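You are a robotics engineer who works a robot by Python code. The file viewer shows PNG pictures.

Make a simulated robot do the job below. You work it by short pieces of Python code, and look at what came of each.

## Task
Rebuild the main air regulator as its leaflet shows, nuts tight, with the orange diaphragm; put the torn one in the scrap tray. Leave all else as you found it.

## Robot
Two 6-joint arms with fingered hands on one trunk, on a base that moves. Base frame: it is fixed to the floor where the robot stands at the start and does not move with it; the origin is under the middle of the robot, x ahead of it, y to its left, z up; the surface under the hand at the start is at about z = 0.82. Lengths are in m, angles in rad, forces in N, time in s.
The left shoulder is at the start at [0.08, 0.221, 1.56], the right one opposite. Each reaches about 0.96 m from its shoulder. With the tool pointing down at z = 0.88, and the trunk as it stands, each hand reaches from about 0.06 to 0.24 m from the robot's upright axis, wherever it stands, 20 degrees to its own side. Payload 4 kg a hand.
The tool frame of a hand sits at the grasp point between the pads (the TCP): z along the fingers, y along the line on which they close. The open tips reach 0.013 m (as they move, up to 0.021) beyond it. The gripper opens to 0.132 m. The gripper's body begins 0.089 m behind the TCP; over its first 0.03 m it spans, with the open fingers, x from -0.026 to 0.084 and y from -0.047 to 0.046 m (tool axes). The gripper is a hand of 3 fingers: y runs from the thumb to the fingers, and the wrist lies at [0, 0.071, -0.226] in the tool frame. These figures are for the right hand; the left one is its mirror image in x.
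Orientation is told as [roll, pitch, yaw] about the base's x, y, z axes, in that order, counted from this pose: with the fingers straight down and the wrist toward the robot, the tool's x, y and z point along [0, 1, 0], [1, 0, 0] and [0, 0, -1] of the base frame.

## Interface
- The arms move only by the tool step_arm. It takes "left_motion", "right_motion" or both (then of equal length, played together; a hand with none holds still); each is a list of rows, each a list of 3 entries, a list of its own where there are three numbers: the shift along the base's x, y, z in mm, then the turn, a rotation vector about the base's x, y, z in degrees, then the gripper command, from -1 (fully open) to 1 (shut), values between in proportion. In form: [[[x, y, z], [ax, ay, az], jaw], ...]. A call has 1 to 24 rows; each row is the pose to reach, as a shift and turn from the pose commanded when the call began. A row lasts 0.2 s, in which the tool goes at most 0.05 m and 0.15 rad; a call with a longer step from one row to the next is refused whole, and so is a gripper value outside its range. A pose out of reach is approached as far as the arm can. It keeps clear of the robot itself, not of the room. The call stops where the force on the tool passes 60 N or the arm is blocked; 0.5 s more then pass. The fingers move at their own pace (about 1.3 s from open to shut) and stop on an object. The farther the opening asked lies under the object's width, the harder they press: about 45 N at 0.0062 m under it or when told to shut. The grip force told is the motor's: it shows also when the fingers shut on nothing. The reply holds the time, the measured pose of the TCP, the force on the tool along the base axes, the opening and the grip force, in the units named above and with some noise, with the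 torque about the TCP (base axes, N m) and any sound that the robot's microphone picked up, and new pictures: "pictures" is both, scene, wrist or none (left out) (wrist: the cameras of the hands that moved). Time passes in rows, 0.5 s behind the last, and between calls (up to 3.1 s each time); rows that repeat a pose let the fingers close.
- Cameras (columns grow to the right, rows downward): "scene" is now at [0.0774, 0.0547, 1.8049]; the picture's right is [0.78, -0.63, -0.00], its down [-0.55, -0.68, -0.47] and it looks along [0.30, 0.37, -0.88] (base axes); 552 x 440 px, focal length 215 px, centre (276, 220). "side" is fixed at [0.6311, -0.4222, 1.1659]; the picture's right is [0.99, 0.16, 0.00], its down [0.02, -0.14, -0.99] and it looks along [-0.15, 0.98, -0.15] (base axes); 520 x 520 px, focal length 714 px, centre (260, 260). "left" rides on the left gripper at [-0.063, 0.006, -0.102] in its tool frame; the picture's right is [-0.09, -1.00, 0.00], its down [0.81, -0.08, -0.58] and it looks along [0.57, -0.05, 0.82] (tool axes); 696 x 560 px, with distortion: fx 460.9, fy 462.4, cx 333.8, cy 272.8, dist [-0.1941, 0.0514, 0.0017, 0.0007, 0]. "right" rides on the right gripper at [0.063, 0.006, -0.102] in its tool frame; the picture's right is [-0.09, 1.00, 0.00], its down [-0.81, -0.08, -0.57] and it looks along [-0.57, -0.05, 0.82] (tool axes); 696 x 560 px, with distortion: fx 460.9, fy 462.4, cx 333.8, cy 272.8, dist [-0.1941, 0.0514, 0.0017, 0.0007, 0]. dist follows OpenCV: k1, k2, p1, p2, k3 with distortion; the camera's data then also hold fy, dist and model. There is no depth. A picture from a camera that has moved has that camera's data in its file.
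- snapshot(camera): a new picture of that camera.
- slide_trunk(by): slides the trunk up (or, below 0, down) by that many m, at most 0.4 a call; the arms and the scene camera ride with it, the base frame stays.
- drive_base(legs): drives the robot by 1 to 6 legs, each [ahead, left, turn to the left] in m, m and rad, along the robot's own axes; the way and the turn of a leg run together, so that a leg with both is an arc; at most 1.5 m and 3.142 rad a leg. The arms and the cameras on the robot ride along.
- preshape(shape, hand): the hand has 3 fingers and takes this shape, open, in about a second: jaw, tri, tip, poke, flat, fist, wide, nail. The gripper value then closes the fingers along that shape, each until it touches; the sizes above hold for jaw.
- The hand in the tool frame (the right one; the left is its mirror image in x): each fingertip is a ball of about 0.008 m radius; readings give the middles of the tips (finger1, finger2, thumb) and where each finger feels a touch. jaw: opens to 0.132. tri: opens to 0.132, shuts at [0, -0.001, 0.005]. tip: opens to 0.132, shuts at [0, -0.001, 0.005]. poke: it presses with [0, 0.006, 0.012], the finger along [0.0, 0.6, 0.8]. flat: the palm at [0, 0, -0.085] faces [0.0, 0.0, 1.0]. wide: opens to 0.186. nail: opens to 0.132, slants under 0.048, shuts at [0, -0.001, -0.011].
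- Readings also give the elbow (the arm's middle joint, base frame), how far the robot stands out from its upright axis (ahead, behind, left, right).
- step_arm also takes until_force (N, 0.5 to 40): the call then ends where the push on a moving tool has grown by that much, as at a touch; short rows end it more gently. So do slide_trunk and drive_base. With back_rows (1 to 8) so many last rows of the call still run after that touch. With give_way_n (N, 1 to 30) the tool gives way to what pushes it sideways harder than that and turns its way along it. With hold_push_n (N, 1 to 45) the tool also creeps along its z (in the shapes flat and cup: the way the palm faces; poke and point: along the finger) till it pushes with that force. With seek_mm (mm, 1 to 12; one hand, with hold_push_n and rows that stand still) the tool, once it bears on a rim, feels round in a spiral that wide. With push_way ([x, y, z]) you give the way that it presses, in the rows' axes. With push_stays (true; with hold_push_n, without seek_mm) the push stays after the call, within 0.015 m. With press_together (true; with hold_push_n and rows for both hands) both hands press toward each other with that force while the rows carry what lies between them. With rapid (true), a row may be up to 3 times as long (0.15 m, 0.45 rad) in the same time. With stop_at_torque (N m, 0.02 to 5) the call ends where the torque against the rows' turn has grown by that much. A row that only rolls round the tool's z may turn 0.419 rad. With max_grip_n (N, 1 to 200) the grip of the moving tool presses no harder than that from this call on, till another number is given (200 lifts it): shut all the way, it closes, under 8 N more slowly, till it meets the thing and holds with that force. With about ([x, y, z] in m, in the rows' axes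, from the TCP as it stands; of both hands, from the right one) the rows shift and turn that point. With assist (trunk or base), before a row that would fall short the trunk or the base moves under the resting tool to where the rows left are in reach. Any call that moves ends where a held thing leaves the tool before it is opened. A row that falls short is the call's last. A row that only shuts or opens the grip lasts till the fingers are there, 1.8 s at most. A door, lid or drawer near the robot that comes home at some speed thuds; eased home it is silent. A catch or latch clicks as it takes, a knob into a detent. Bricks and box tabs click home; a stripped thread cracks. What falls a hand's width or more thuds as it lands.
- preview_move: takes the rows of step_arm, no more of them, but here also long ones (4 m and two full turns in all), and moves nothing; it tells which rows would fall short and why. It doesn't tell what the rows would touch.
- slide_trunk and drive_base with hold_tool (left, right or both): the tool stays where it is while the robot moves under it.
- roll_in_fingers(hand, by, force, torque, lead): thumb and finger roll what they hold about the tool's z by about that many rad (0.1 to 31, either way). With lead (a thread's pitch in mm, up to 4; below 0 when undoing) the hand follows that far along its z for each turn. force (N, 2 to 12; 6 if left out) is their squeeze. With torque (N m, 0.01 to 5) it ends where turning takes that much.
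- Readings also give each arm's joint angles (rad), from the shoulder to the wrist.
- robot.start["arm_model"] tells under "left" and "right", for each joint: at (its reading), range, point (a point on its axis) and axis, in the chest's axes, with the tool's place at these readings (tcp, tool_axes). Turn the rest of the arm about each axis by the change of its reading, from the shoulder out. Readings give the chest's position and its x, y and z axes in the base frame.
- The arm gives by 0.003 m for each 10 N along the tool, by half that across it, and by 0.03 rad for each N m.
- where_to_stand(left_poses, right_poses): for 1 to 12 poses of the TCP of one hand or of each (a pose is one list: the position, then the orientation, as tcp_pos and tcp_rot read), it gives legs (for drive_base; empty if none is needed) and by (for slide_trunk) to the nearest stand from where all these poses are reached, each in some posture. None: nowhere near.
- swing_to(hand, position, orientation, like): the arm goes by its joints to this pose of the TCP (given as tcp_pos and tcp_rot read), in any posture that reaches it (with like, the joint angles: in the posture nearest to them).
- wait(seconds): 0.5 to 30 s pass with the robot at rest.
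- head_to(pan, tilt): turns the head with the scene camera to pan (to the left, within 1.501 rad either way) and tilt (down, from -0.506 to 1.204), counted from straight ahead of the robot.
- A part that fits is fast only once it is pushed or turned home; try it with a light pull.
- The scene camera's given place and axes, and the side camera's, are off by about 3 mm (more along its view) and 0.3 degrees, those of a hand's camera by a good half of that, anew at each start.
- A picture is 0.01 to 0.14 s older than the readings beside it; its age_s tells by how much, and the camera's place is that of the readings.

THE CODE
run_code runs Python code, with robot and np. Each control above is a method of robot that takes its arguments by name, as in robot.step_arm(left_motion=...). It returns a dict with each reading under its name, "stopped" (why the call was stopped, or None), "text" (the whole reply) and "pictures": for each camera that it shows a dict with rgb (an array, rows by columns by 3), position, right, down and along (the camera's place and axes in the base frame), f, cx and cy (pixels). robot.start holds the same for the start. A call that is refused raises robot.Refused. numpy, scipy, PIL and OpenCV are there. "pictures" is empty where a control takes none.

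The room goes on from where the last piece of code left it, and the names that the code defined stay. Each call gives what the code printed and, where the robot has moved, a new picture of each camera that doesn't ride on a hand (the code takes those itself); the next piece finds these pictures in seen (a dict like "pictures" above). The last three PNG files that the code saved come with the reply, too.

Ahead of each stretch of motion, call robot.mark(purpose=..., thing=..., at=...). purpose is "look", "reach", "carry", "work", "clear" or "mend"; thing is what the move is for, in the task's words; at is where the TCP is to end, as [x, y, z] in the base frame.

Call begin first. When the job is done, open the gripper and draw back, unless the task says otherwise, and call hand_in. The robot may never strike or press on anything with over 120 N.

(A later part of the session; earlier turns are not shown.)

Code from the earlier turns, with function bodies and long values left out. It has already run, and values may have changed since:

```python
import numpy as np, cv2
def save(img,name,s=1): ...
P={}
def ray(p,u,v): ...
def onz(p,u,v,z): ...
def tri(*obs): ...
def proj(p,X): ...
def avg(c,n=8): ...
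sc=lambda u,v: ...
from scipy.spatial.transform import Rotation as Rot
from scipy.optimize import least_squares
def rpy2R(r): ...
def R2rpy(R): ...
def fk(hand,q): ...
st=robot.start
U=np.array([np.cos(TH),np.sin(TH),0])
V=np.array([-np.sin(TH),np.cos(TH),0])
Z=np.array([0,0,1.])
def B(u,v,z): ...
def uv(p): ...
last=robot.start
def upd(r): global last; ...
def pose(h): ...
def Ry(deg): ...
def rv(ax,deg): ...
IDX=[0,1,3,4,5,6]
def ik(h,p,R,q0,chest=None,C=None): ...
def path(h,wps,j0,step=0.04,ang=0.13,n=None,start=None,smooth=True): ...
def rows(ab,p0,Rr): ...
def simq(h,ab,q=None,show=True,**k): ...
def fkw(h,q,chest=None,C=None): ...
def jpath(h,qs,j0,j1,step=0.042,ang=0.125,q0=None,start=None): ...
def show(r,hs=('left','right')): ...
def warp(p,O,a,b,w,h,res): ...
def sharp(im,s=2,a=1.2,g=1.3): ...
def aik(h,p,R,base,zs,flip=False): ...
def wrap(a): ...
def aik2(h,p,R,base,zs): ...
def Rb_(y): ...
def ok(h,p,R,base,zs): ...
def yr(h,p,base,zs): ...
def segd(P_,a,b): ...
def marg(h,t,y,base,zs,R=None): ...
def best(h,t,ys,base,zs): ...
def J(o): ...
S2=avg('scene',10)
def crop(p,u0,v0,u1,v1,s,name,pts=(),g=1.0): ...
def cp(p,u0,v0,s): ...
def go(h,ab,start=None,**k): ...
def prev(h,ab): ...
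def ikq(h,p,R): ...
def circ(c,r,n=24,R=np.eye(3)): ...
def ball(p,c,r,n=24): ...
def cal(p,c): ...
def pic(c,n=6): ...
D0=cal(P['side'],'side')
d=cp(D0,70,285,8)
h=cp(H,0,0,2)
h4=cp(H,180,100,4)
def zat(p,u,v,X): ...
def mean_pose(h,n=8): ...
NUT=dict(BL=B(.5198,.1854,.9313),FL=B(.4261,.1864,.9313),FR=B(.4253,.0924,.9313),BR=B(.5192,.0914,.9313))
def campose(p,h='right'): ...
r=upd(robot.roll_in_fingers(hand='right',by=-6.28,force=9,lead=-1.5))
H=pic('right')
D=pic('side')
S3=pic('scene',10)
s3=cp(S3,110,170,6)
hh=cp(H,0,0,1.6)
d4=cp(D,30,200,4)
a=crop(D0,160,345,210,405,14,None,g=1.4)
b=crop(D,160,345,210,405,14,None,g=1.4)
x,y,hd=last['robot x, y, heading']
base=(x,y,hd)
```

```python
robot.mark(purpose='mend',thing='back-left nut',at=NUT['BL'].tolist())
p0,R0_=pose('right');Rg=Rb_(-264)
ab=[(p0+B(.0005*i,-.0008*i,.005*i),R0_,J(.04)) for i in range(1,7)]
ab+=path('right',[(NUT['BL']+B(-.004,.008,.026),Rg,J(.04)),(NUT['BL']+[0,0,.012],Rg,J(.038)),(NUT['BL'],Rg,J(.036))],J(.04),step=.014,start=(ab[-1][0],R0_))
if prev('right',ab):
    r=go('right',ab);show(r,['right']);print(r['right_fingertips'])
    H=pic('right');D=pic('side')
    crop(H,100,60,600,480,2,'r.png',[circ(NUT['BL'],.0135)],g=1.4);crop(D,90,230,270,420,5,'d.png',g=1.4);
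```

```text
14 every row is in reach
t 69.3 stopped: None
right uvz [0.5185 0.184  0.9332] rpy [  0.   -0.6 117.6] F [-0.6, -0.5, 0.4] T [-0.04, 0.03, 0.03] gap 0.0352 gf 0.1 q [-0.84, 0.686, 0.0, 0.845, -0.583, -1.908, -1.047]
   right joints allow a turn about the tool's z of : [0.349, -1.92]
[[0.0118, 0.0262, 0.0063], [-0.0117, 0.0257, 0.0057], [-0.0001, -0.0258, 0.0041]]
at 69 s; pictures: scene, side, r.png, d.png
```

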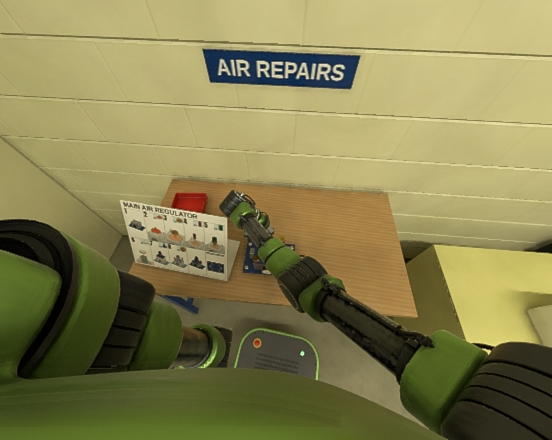

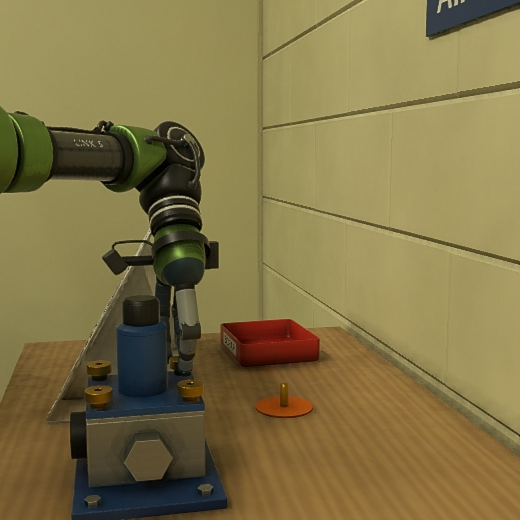

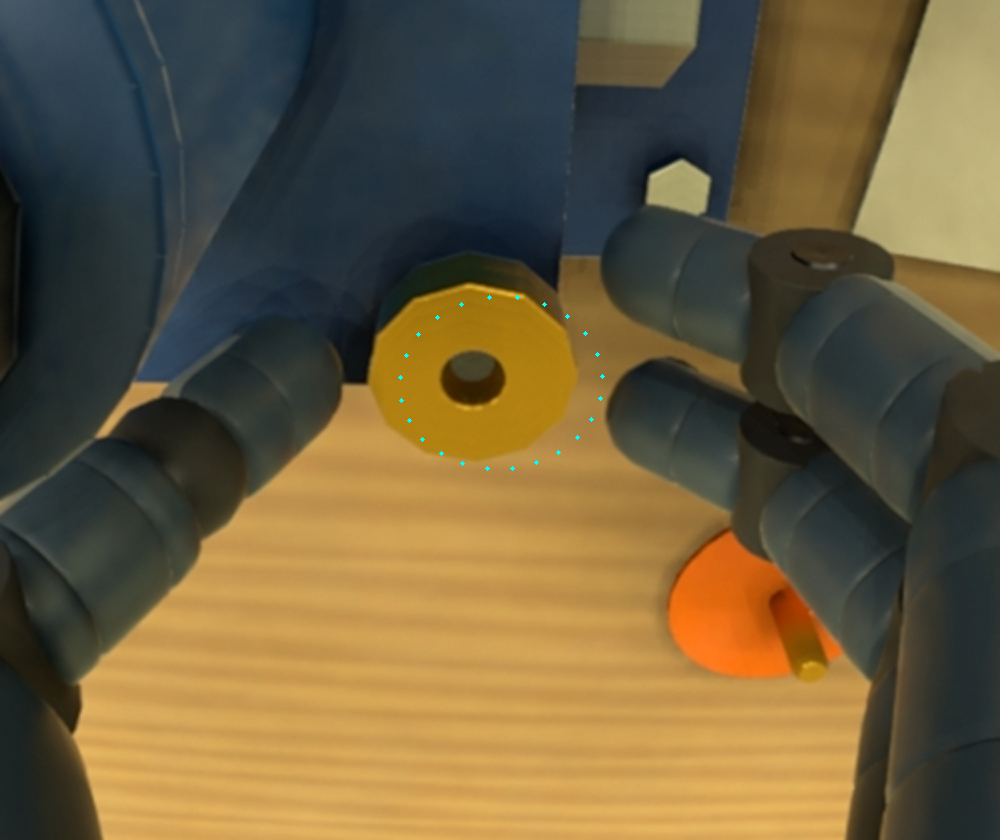

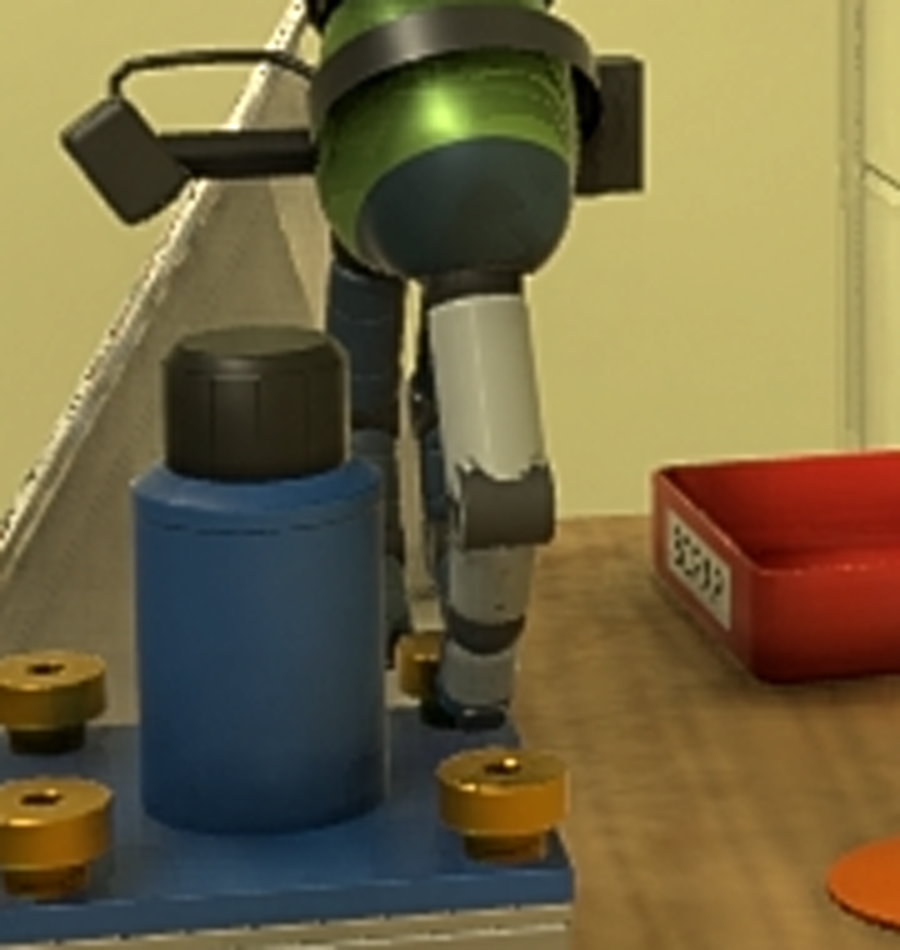

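```python
h2=cp(H,100,60,2)
OBS={'BL':[h4(687,296),hh(212,573),h2(473,372),d(888,591)],'FL':[h4(291,956),hh(64,31),d(231,631)],'bolt':[h(545,103),hh(486,363),h2(678,189)],
 'basec':[h(533,10),hh(535,405)],'platec':[h4(632,55),hh(309,553),d(966,683)],'stem':[hh(646,703),h2(812,668),d4(1016,736)],'knob':[h(833,960),d(566,105)],'plug':[h4(270,273),hh(403,187)]}
OBS.pop('plug')
def applyx(p,x):
    q=dict(p);M=np.stack([p['right'],p['down'],p['along']],1);q['position']=p['pos0']+M@x[:3];M2=M@Rot.from_rotvec(x[3:6]).as_matrix()
    q['right'],q['down'],q['along']=M2.T;return q
def resid(x,pr=False):
    out=[]
    for k,ob in OBS.items():
        o=[(applyx(p,x[:6] if 'dist' in p else x[6:]),u,v) for p,u,v in ob];X,e=tri(*o)
        if pr: print(k,uv(X),e)
        for p,u,v in o: out+=list((proj(p,X)[0]-[u,v])/(1.0 if 'dist' in p else .4))
    return np.r_[out,x[:3]/.0017,x[3:6]/.003,x[6:9]/.003,x[9:]/.005]
resid(np.zeros(12),True)
sol=least_squares(resid,np.zeros(12),x_scale=.001);print(sol.x*1000,sol.cost);resid(sol.x,True)
pr_,Rr=pose('right');tips=[pr_+Rr@np.array(t) for t in last['right_fingertips']]
Hq=applyx(H,sol.x[:6]);print('cam in tool',Rr.T@(H['pos0']-pr_))
crop(Hq,180,100,500,380,4,'r.png',[ball(Hq,t,.008) for t in tips],g=1.4);
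```

```text
BL [0.5194 0.1836 0.9309] [0.7, 1.4, 0.2, 0.8]
FL [0.4256 0.1844 0.9305] [0.7, 0.8, 0.4]
bolt [0.5277 0.2316 0.8386] [0.8, 1.2, 0.5]
basec [0.5467 0.2456 0.8322] [1.7, 1.7]
platec [0.5322 0.1962 0.9123] [0.8, 1.2, 0.7]
stem [0.6731 0.2927 0.8539] [0.9, 0.5, 0.6]
knob [0.4715 0.1365 1.0141] [0.2, 0.2]
[ 0.1616 -0.3093 -0.1226  1.7004 -4.4435  4.4734 -0.1131 -0.7654 -0.6066
 -0.3289  0.6515  1.5216] 13.147296581582985
BL [0.5192 0.1835 0.9308] [0.2, 0.6, 0.6, 0.0]
FL [0.4254 0.1852 0.9307] [0.1, 0.1, 0.0]
bolt [0.5279 0.2316 0.8367] [0.0, 0.5, 0.6]
basec [0.5472 0.2456 0.8303] [0.9, 0.9]
platec [0.5322 0.1962 0.9122] [0.1, 0.2, 0.2]
stem [0.6726 0.2911 0.8541] [0.6, 0.7, 0.2]
knob [0.472  0.1378 1.0144] [0.0, 0.0]
cam in tool [ 0.0636  0.0046 -0.102 ]
at 69 s; pictures: r.png
```

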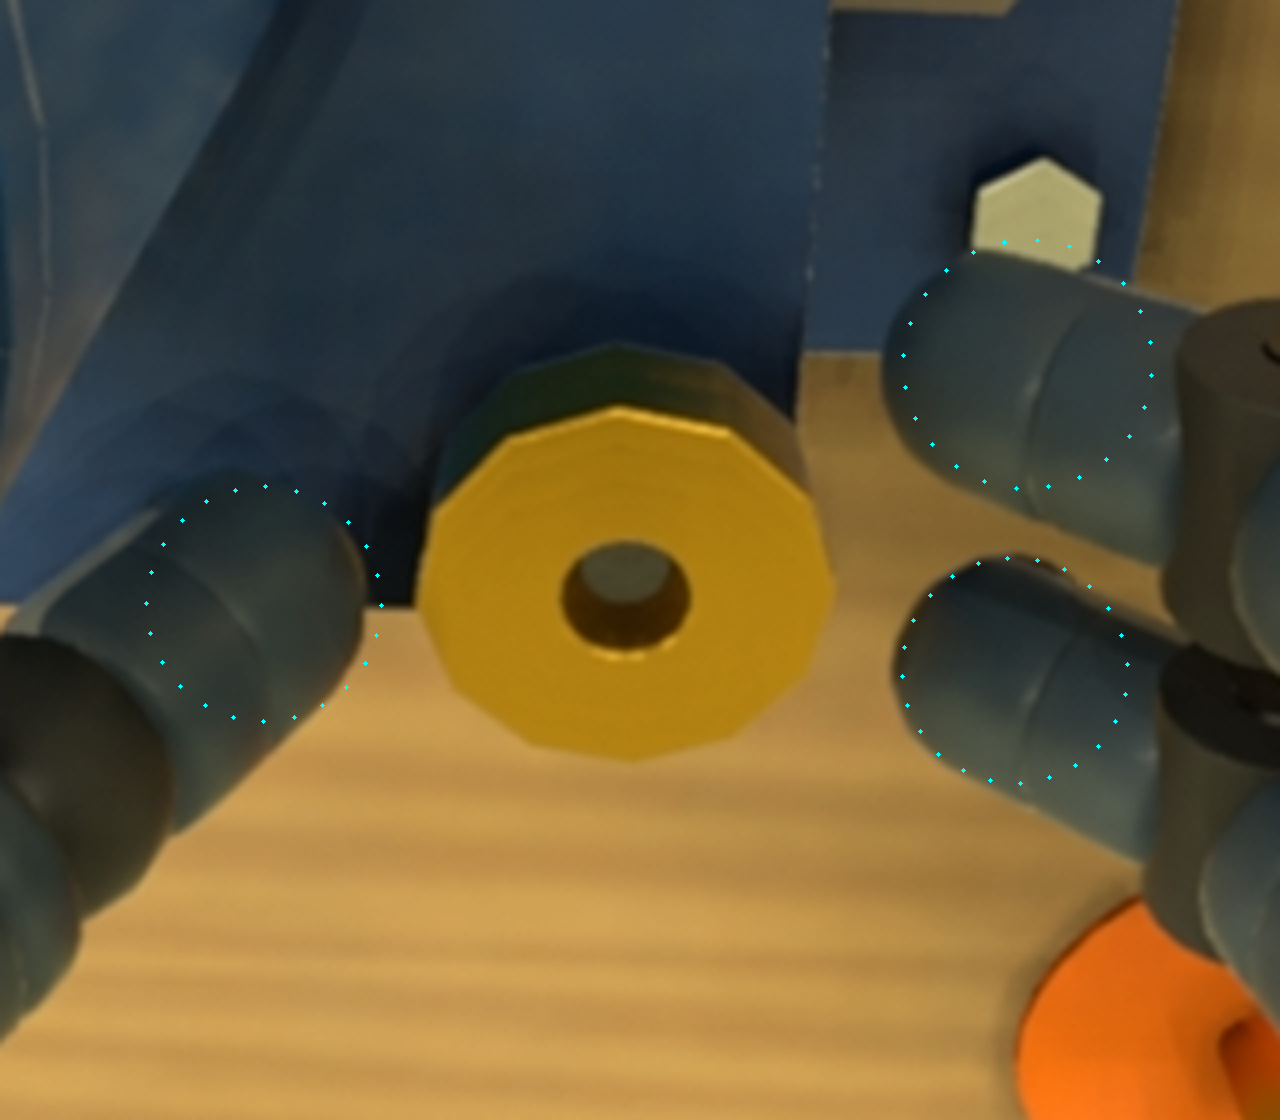

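```python
XC={'right':sol.x[:6].copy(),'side':sol.x[6:].copy(),'left':np.zeros(6),'scene':np.zeros(6)}
def cal(p,c):
    if 'raw' in p: p=p['raw']
    q=dict(p);q['pos0']=np.array(p.get('pos0',p['position']));q=applyx(q,XC[c]);q['raw']=p;return q
LOG={'right':[],'left':[]}
def camM(p): return np.array(p.get('pos0',p['position'])),np.stack([p['right'],p['down'],p['along']],1)
def logpair(h,r,p):
    a,R=np.array(r[h+'_tcp_pos']),rpy2R(r[h+'_tcp_rot']);c,M=camM(p);LOG[h].append((R.T@(c-a),R.T@M))
logpair('right',st,P['right']);logpair('left',st,P['left']);logpair('right',last,H)
LOG['right'].append((np.array([.0621,.0062,-.1013]),np.array([[-0.0891,0.9961,-0.0017],[-0.8147,-0.074,-0.5751],[-0.573,-0.0498,0.818]]).T))
def mount(h): return np.mean([a for a,b in LOG[h]],0),Rot.from_matrix([b for a,b in LOG[h]]).mean().as_matrix()
def tcp_of(p,h):
    c,M=camM(p.get('raw',p));m,Rm=mount(h);R=M@Rm.T;return c-R@m,R
CUR={}
def upd(r):
    global last
    last=r
    for h in ('left','right'):
        p=robot.snapshot(camera=h)['pictures'][h];logpair(h,r,p);CUR[h]=p
    return r
for h_ in ('left','right'): CUR[h_]=robot.snapshot(camera=h_)['pictures'][h_]
logpair('left',last,CUR['left'])
def pose(h): return tcp_of(CUR[h],h)
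def yawof(R): return (np.degrees(R2rpy(R)[2])-21.8-90)%360-270
def show(r,hs=('left','right')):
    print('t',r['time_s'],'stopped:',r['stopped'])
    for h in hs:
        p,R=pose(h)
        print(h,'uvz',uv(p),'tilt',np.degrees([R[:,2]@U,R[:,2]@V]).round(2),'yaw %.1f'%yawof(R),'F',uv(np.array(r[h+'_contact_force'])).round(1),'T',r[h+'_torque'],'gap',r[h+'_finger_gap'],'gf',r[h+'_finger_force'],'q',np.array(r[h+'_joint angles'])[IDX].round(2))
    known=set(robot.start.keys())
    for k in r:
        if k not in known and 'allow a turn' not in k: print('  ',k,':',r[k])
CEN=B(.4720,.1378,0);A_=np.radians(-0.7)
for k,(a,b) in dict(BL=(1,1),FL=(-1,1),FR=(-1,-1),BR=(1,-1)).items(): NUT[k]=CEN+rv(Z,-0.7)@B(.047*a,.047*b,.9308)
print({k:uv(v) for k,v in NUT.items()});show(last,['right'])
robot.mark(purpose='work',thing='back-left nut',at=NUT['BL'].tolist())
p0,R0_=pose('right');dp=((B(.5192,.1835,.9310)-p0)*1000).round(2).tolist()
r=upd(robot.step_arm(right_motion=[[dp,[0,0,0],J(.032)],[dp,[0,0,0],1]],max_grip_n=20));show(r,['right']);print(r['right_fingertips'])
H=pic('right');crop(H,180,100,500,380,3,'r.png',[circ(NUT['BL'],.0135)],g=1.4);
```

```text
{'BL': array([0.5196, 0.1842, 0.9308]), 'FL': array([0.4256, 0.1854, 0.9308]), 'FR': array([0.4244, 0.0914, 0.9308]), 'BR': array([0.5184, 0.0902, 0.9308])}
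t 69.3 stopped: None
right uvz [0.5176 0.1832 0.9332] tilt [-0.07  0.59] yaw -264.1 F [-0.7 -0.2  0.4] T [-0.04, 0.03, 0.03] gap 0.0352 gf 0.1 q [-0.84  0.69  0.84 -0.58 -1.91 -1.05]
t 71.0 stopped: None
right uvz [0.5204 0.1839 0.931 ] tilt [-0.01  0.61] yaw -264.2 F [-0.2 -2.2 -0.2] T [-0.01, 0.02, 0.02] gap 0.0196 gf 14.3 q [-0.84  0.7   0.82 -0.58 -1.89 -1.04]
   right_touch : [[0.0088, 0.0111, 0.005], [-0.0068, 0.0111, 0.005], [-0.0013, -0.0128, 0.0039]]
[[0.0121, 0.0153, 0.0045], [-0.0112, 0.0148, 0.0051], [-0.0003, -0.0187, 0.0035]]
at 71 s; pictures: scene, side, r.png
```

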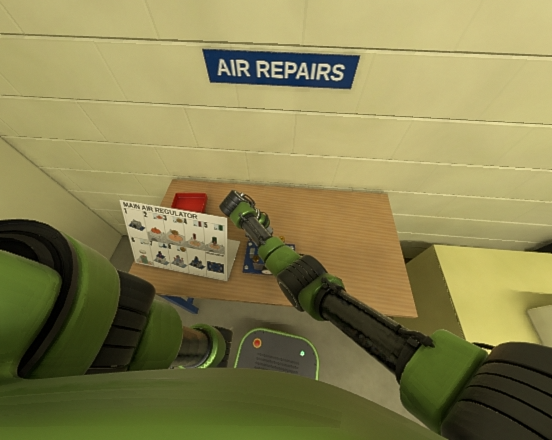

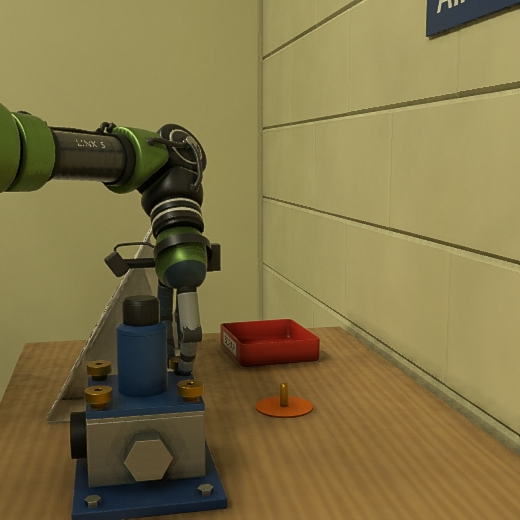

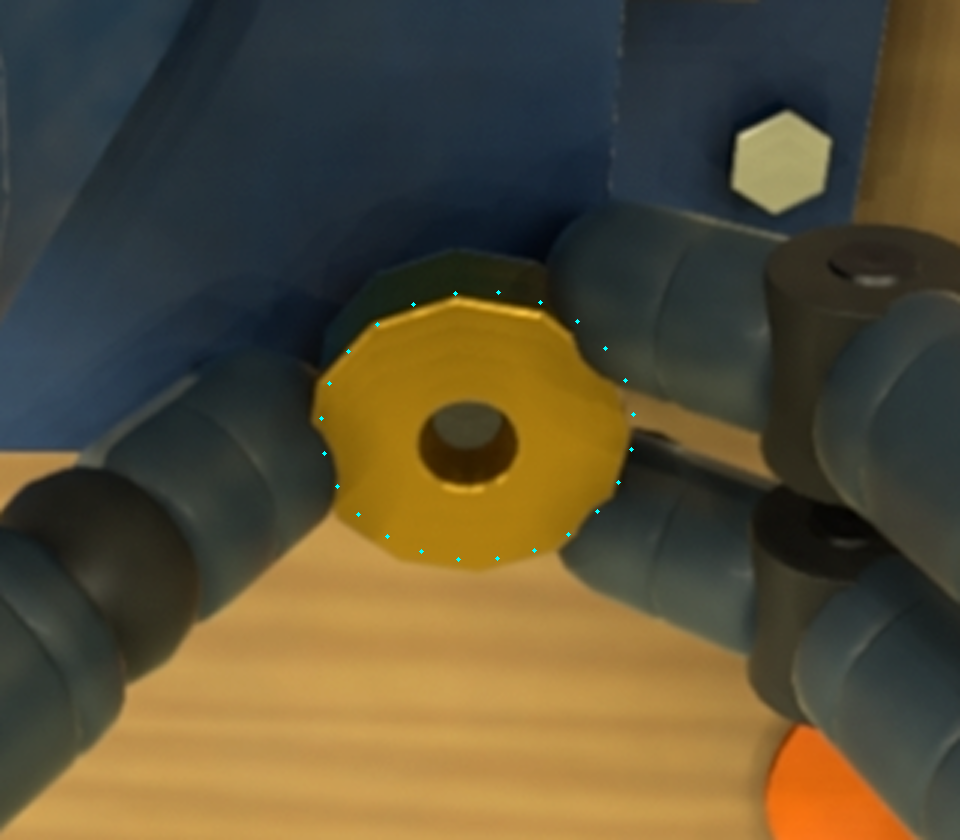

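```python
z0=[0,0,0]
r=upd(robot.step_arm(right_motion=[[z0,[0,0,a],1] for a in (10,31,52,72)],stop_at_torque=0.8));show(r,['right'])
H=pic('right');D=pic('side')
crop(H,100,60,600,480,2,'r.png',[circ(NUT['BL'],.0135)],g=1.4);crop(D,110,290,250,420,7,'d.png',[circ(NUT['BL'],.0135)],g=1.4);
```

```text
t 72.3 stopped: None
right uvz [0.5203 0.1852 0.9313] tilt [-0.41 -0.05] yaw -192.5 F [2.  1.8 0.7] T [0.0, 0.02, 0.0] gap 0.0195 gf 14.4 q [-0.84  0.41  1.29 -0.56 -1.29 -2.16]
   right_touch : [[0.0076, 0.0109, 0.0058], [-0.0074, 0.0109, 0.0039], [-0.0014, -0.0136, 0.003]]
at 72 s; pictures: scene, side, r.png, d.png
```

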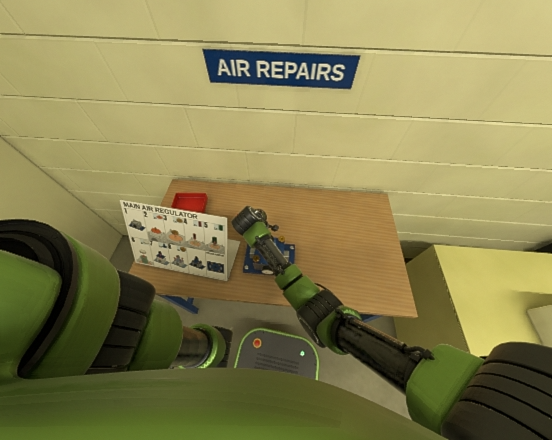

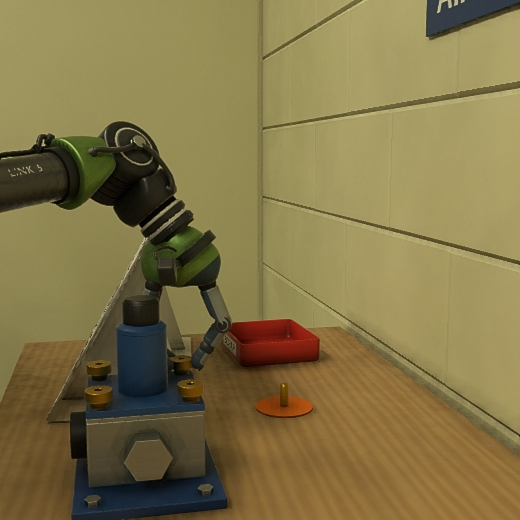

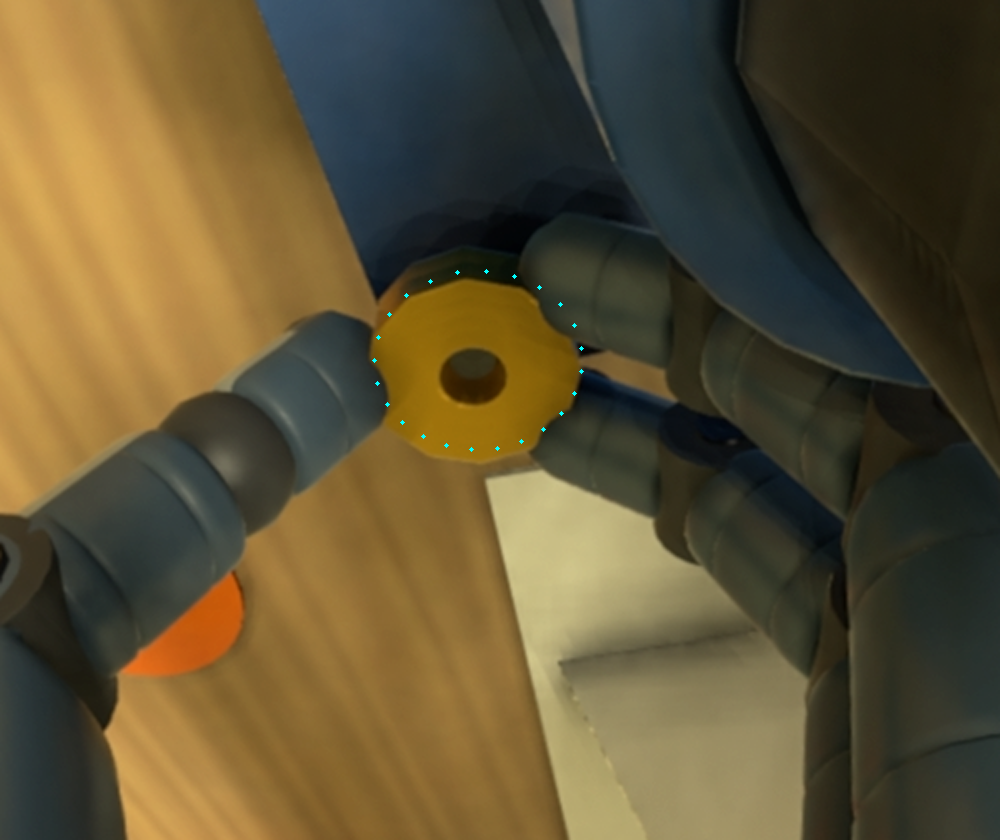

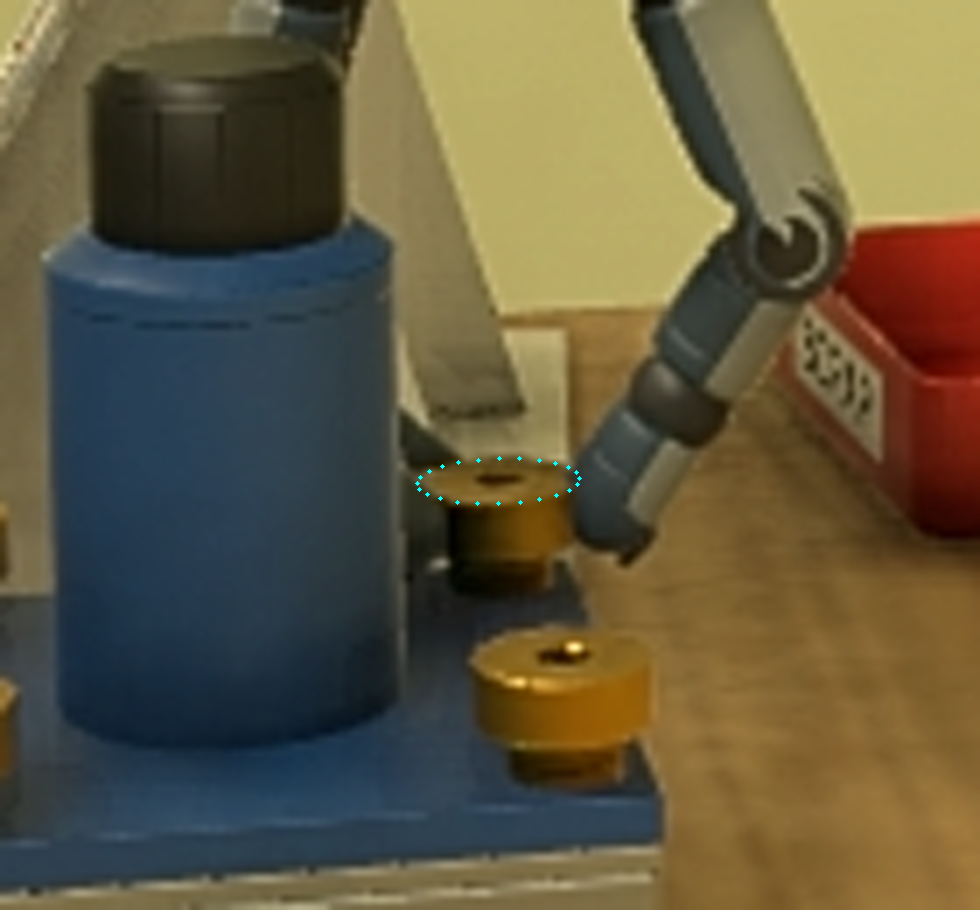

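```python
def holez(k,D=None,zg=None,dbg=False):
    D=D or pic('side',8);X=NUT[k].copy();best=None
    g=cv2.resize(D['rgb'].astype(np.float32)[...,0],None,fx=1,fy=1)
    zs=np.arange(.929,.95,.0001) if zg is None else np.arange(zg-.002,zg+.002,.0001)
    sc_=[]
    from scipy.ndimage import map_coordinates
    for z in zs:
        X[2]=z;i=proj(D,np.vstack([circ(X,.001,6),circ(X,.0028,12)]));o=proj(D,circ(X,.0095,24))
        f=lambda a:map_coordinates(g,[a[:,1],a[:,0]],order=1)
        sc_.append(np.median(f(o))-np.mean(f(i)))
    return zs[int(np.argmax(sc_))],max(sc_)
print('start',holez('BL',cal(P['side'],'side')),'now',holez('BL'))
def strokes(h,n,ang,dz,jo=J(.033),first_open=True):
    """hand holds the nut at the end of a stroke; n x (open, turn back, shut, turn)"""
    out=[];z=0
    for i in range(n):
        out.append([[0,0,z],[0,0,0],jo])
        z+=dz;s=np.sign(ang)
        out.append([[0,0,z],[0,0,-s*8.],jo])
        m=int(np.ceil((abs(ang)-8)/23.5))
        for k in range(1,m+1): out.append([[0,0,z],[0,0,-s*(8+(abs(ang)-8)*k/m)],jo])
        out.append([[0,0,z],[0,0,-ang],1])
        m=int(np.ceil(abs(ang)/23.9))
        for k in range(1,m+1): out.append([[0,0,z],[0,0,-ang*(1-k/m)],1])
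    return out
for i in range(2):
    r=upd(robot.step_arm(right_motion=strokes('right',2,71.6,.25)));show(r,['right']);print(holez('BL'))
    if r['stopped']: break
H=pic('right');D=pic('side')
crop(H,100,60,600,480,2,'r.png',[circ(NUT['BL'],.0135)],g=1.4);crop(D,110,290,250,420,7,'d.png',[circ(NUT['BL'],.0135)],g=1.4);
```

```text
start (np.float64(0.9304999999999999), np.float32(47.648422)) now (np.float64(0.9309999999999998), np.float32(31.57494))
t 80.2 stopped: None
right uvz [0.521  0.1835 0.9313] tilt [-0.64  0.08] yaw -192.4 F [2.6 0.9 0. ] T [-0.01, 0.01, -0.05] gap 0.0186 gf 19.8 q [-0.83  0.41  1.29 -0.56 -1.29 -2.17]
   right_touch : [[0.0075, 0.0124, 0.0051], [-0.006, 0.0114, 0.0037], [-0.0013, -0.0125, 0.0045]]
(np.float64(0.9311999999999998), np.float32(30.677906))
t 88.0 stopped: None
right uvz [0.5207 0.1851 0.9315] tilt [-0.58  0.18] yaw -192.7 F [1.5 3.5 0.1] T [-0.03, 0.0, -0.05] gap 0.0201 gf 20.2 q [-0.84  0.41  1.29 -0.56 -1.29 -2.17]
   right_touch : [[0.0098, 0.0118, 0.0049], [-0.0087, 0.0109, 0.0035], [0.0021, -0.0124, 0.0032]]
(np.float64(0.9319999999999997), np.float32(37.9092))
at 88 s; pictures: scene, side, r.png, d.png
```

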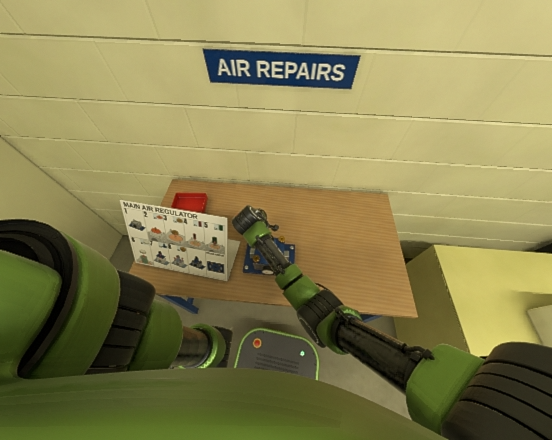

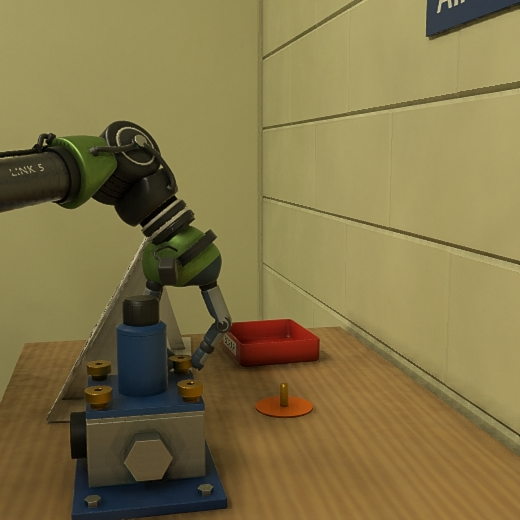

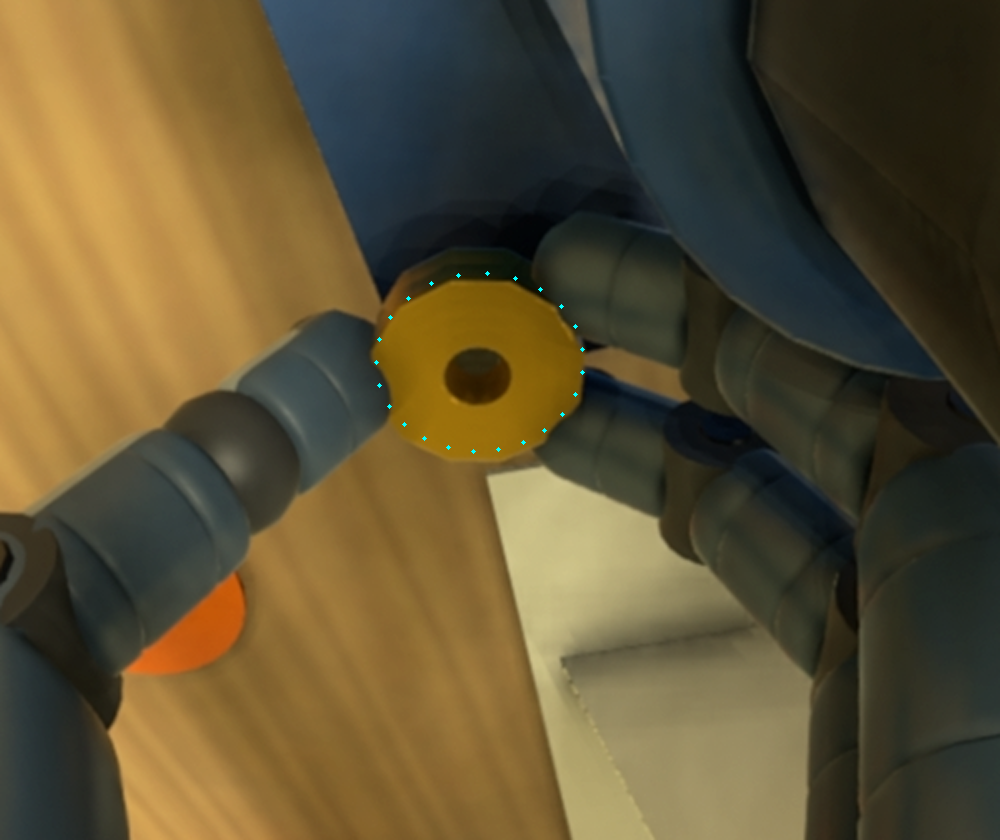

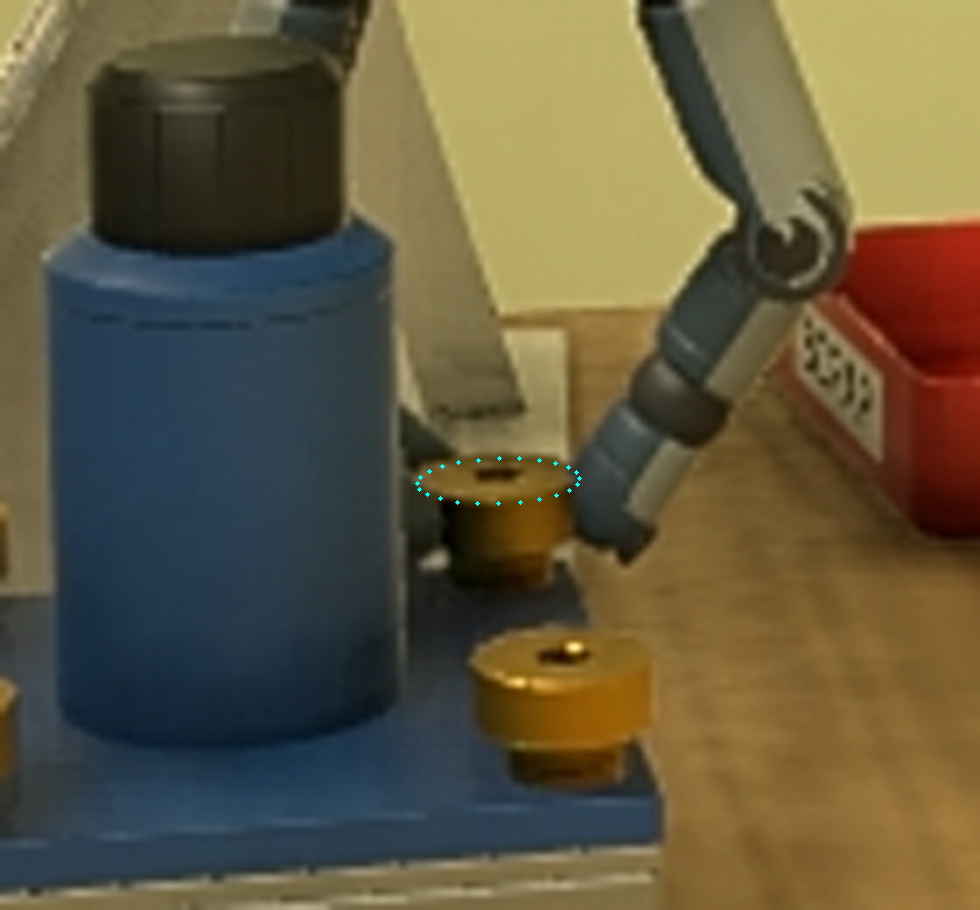

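```python
def ustrokes(n,ang,dz,pull_prev,pull=1.8,jo=J(.033),dxy=(0,0)):
    out=[];z=0;x=y=0
    for i in range(n):
        out.append([[x,y,z],[0,0,0],jo])
        z+=dz-(pull_prev if i==0 else 0);x,y=dxy
        out.append([[x,y,z],[0,0,-8.],jo])
        m=int(np.ceil((ang-8)/23.5))
        for k in range(1,m+1): out.append([[x,y,z],[0,0,-(8+(ang-8)*k/m)],jo])
        out.append([[x,y,z],[0,0,-ang],1])
        rest=8. if (i==n-1 and pull) else 0.
        m=int(np.ceil((ang-rest)/23.9))
        for k in range(1,m+1): out.append([[x,y,z],[0,0,-ang+(ang-rest)*k/m],1])
        if rest: out.append([[x,y,z+pull],[0,0,0],1])
    return out
turned={'BL':80+72*5};pp=0
for i in range(4):
    r=upd(robot.step_arm(right_motion=ustrokes(2,71.6,.25,pp)));pp=1.8;turned['BL']+=143;show(r,['right']);print(turned,holez('BL'))
    if r['stopped'] or r['right_contact_force'][2]>-1.5: break
H=pic('right');D=pic('side')
crop(H,100,60,600,480,2,'r.png',[circ(NUT['BL'],.0135)],g=1.4);crop(D,110,290,250,420,7,'d.png',[circ(NUT['BL'],.0135)],g=1.4);
```

```text
t 96.1 stopped: None
right uvz [0.5206 0.1851 0.9327] tilt [-0.77 -0.01] yaw -192.0 F [ 2.7  4.8 -6.1] T [0.02, 0.03, -0.02] gap 0.0195 gf 20.0 q [-0.83  0.41  1.3  -0.55 -1.3  -2.18]
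   right_touch : [[0.0095, 0.0124, 0.0051], [-0.0089, 0.01, 0.0048], [0.0005, -0.0118, 0.0038]]
{'BL': 583} (np.float64(0.9323999999999997), np.float32(31.039669))
t 105.6 stopped: None
right uvz [0.5203 0.1849 0.9332] tilt [-0.8  0. ] yaw -192.4 F [-0.1  1.8 -3.2] T [-0.01, 0.05, -0.01] gap 0.0184 gf 19.8 q [-0.84  0.41  1.29 -0.56 -1.3  -2.17]
   right_touch : [[0.0086, 0.011, 0.0048], [-0.0087, 0.0091, 0.0052], [0.0017, -0.0135, 0.0037]]
{'BL': 726} (np.float64(0.9326999999999996), np.float32(34.03379))
t 113.2 stopped: None
right uvz [0.5203 0.1846 0.9325] tilt [-0.66 -0.08] yaw -192.4 F [-0.8  3.8 -5. ] T [-0.03, 0.07, -0.02] gap 0.0199 gf 20.0 q [-0.84  0.41  1.3  -0.56 -1.3  -2.17]
   right_touch : [[0.0064, 0.0114, 0.0049], [-0.0078, 0.0101, 0.0043], [0.001, -0.0137, 0.0028]]
{'BL': 869} (np.float64(0.9332999999999996), np.float32(38.331524))
t 121.6 stopped: None
right uvz [0.5212 0.185  0.9328] tilt [-0.92 -0.19] yaw -192.4 F [ 2.6  3.9 -6.6] T [0.0, 0.08, -0.02] gap 0.021 gf 20.4 q [-0.84  0.42  1.29 -0.56 -1.3  -2.17]
   right_touch : [[0.0082, 0.012, 0.0039], [-0.0067, 0.0109, 0.0041], [-0.0013, -0.0133, 0.0025]]
{'BL': 1012} (np.float64(0.9336999999999995), np.float32(36.30985))
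at 122 s; pictures: scene, side, r.png, d.png
```

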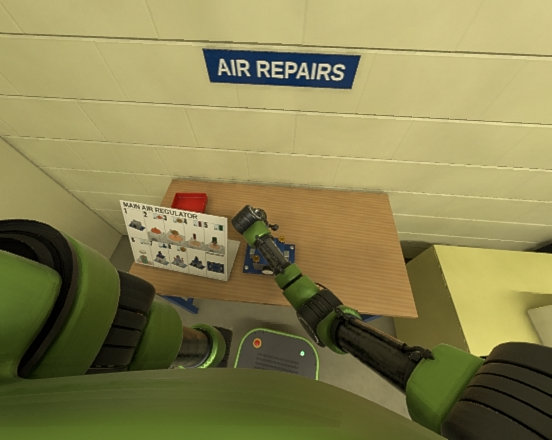

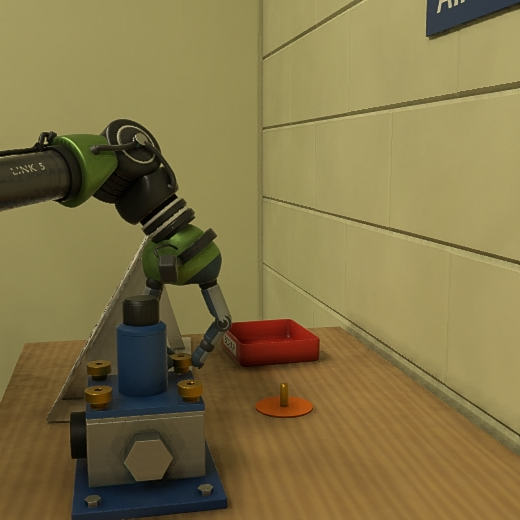

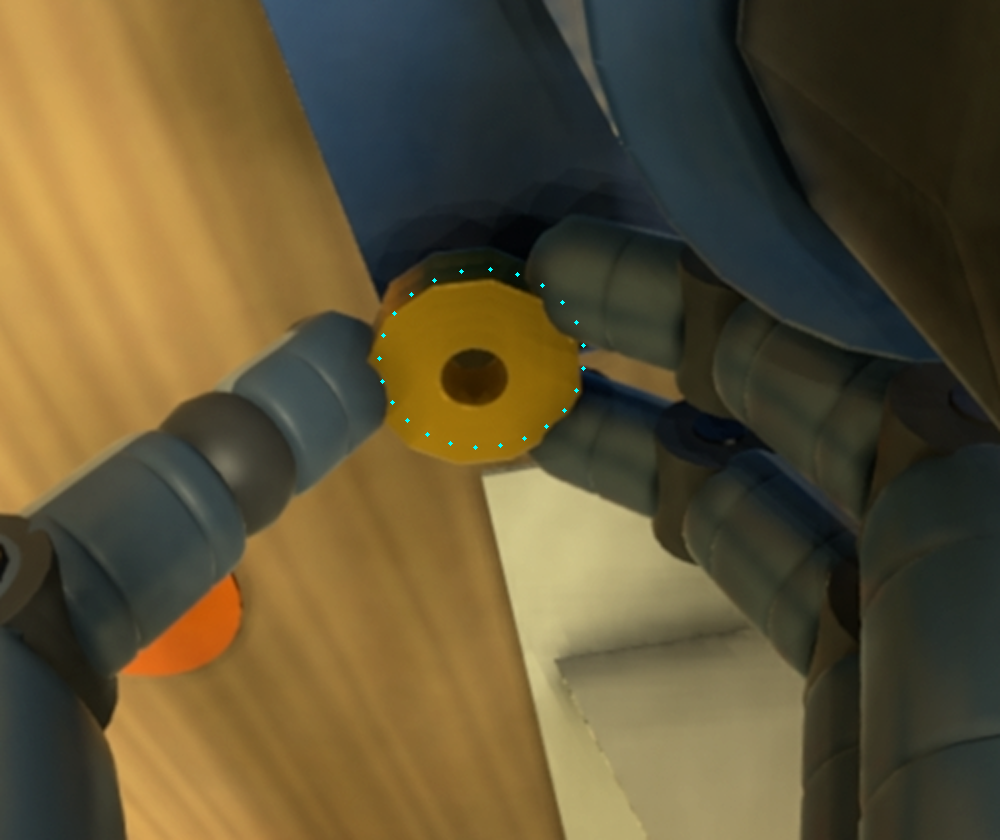

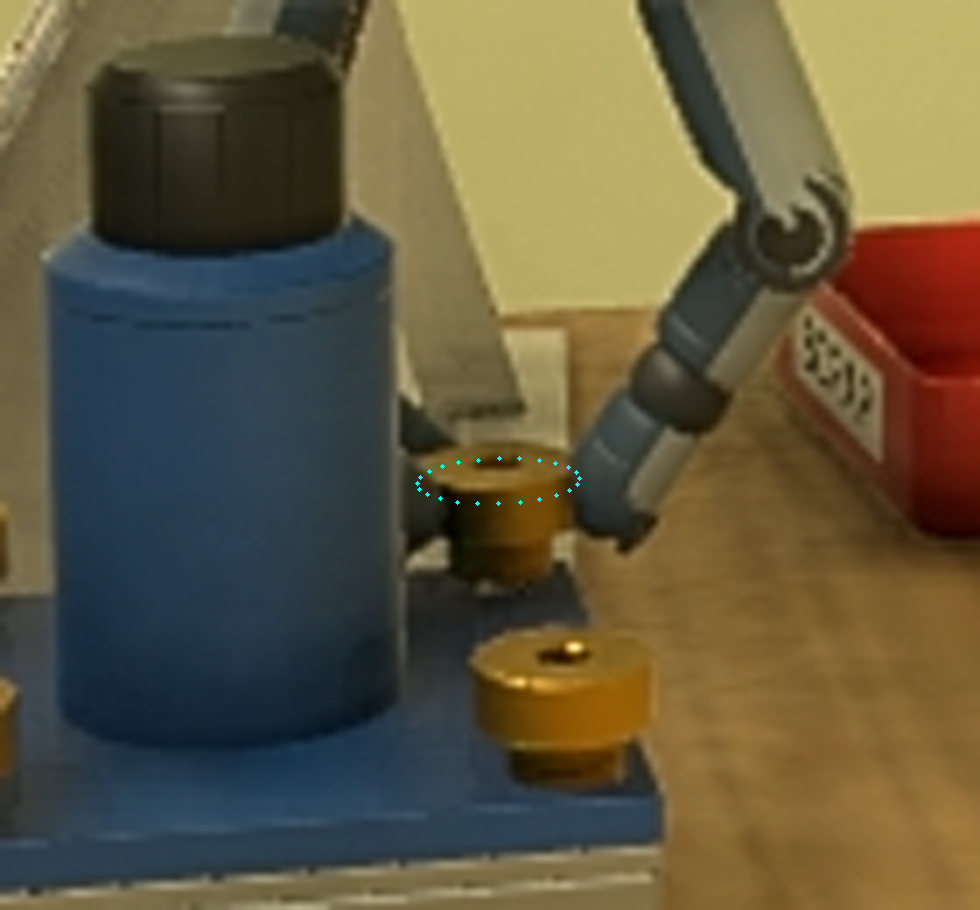

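```python
for i in range(5):
    r=upd(robot.step_arm(right_motion=ustrokes(2,71.6,.35,pp)));pp=1.8;turned['BL']+=143;show(r,['right']);print(turned,holez('BL'))
    if r['stopped'] or r['right_contact_force'][2]>-1.8: break
H=pic('right');D=pic('side')
crop(H,100,60,600,480,2,'r.png',[circ(NUT['BL'],.0135)],g=1.4);crop(D,110,290,250,420,7,'d.png',[circ(NUT['BL'],.0135)],g=1.4);
```

```text
t 130.7 stopped: None
right uvz [0.5207 0.1861 0.9332] tilt [-0.9  -0.18] yaw -192.3 F [ 3.8  1.1 -4.6] T [0.02, 0.01, 0.01] gap 0.0199 gf 19.6 q [-0.84  0.42  1.29 -0.56 -1.3  -2.18]
   right_touch : [[0.0105, 0.0118, 0.0048], [-0.0088, 0.0097, 0.0042], [0.0022, -0.0119, 0.0032]]
{'BL': 1155} (np.float64(0.9339999999999995), np.float32(35.32663))
t 139.3 stopped: None
right uvz [0.5202 0.1845 0.9348] tilt [-0.61  0.09] yaw -192.2 F [ 2.4  5.4 -5.1] T [0.05, 0.04, -0.02] gap 0.0189 gf 19.8 q [-0.84  0.41  1.31 -0.56 -1.3  -2.18]
   right_touch : [[0.0092, 0.0121, 0.0048], [-0.0088, 0.0098, 0.0052], [0.0011, -0.0133, 0.0033]]
{'BL': 1298} (np.float64(0.9344999999999994), np.float32(32.095795))
t 148.6 stopped: None
right uvz [0.521  0.1844 0.9358] tilt [-0.37 -0.19] yaw -192.1 F [-1.   2.8 -4.7] T [0.02, 0.03, -0.02] gap 0.0208 gf 20.2 q [-0.84  0.41  1.31 -0.56 -1.3  -2.18]
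   right_touch : [[0.0091, 0.0112, 0.0051], [-0.0089, 0.0088, 0.004], [0.0025, -0.0142, 0.0021]]
{'BL': 1441} (np.float64(0.9347999999999994), np.float32(29.254974))
t 156.8 stopped: None
right uvz [0.5208 0.1854 0.9367] tilt [-0.88 -0.08] yaw -192.4 F [ 2.2  4.1 -4.7] T [0.01, 0.02, -0.02] gap 0.0196 gf 20.1 q [-0.84  0.42  1.3  -0.56 -1.31 -2.18]
   right_touch : [[0.0085, 0.0121, 0.0052], [-0.0087, 0.0099, 0.0045], [0.0014, -0.0138, 0.0034]]
{'BL': 1584} (np.float64(0.9353999999999993), np.float32(29.554905))
t 166.4 stopped: None
right uvz [0.5209 0.1853 0.9387] tilt [-0.73 -0.  ] yaw -192.2 F [ 0.  -1.  -0.7] T [-0.03, -0.03, -0.01] gap 0.02 gf 13.5 q [-0.84  0.42  1.31 -0.55 -1.31 -2.18]
   right_touch : [[0.0096, 0.011, 0.0048], [-0.0088, 0.0107, 0.005], [0.0002, -0.0134, 0.004]]
{'BL': 1727} (np.float64(0.938099999999999), np.float32(37.003376))
at 166 s; pictures: scene, side, r.png, d.png
```

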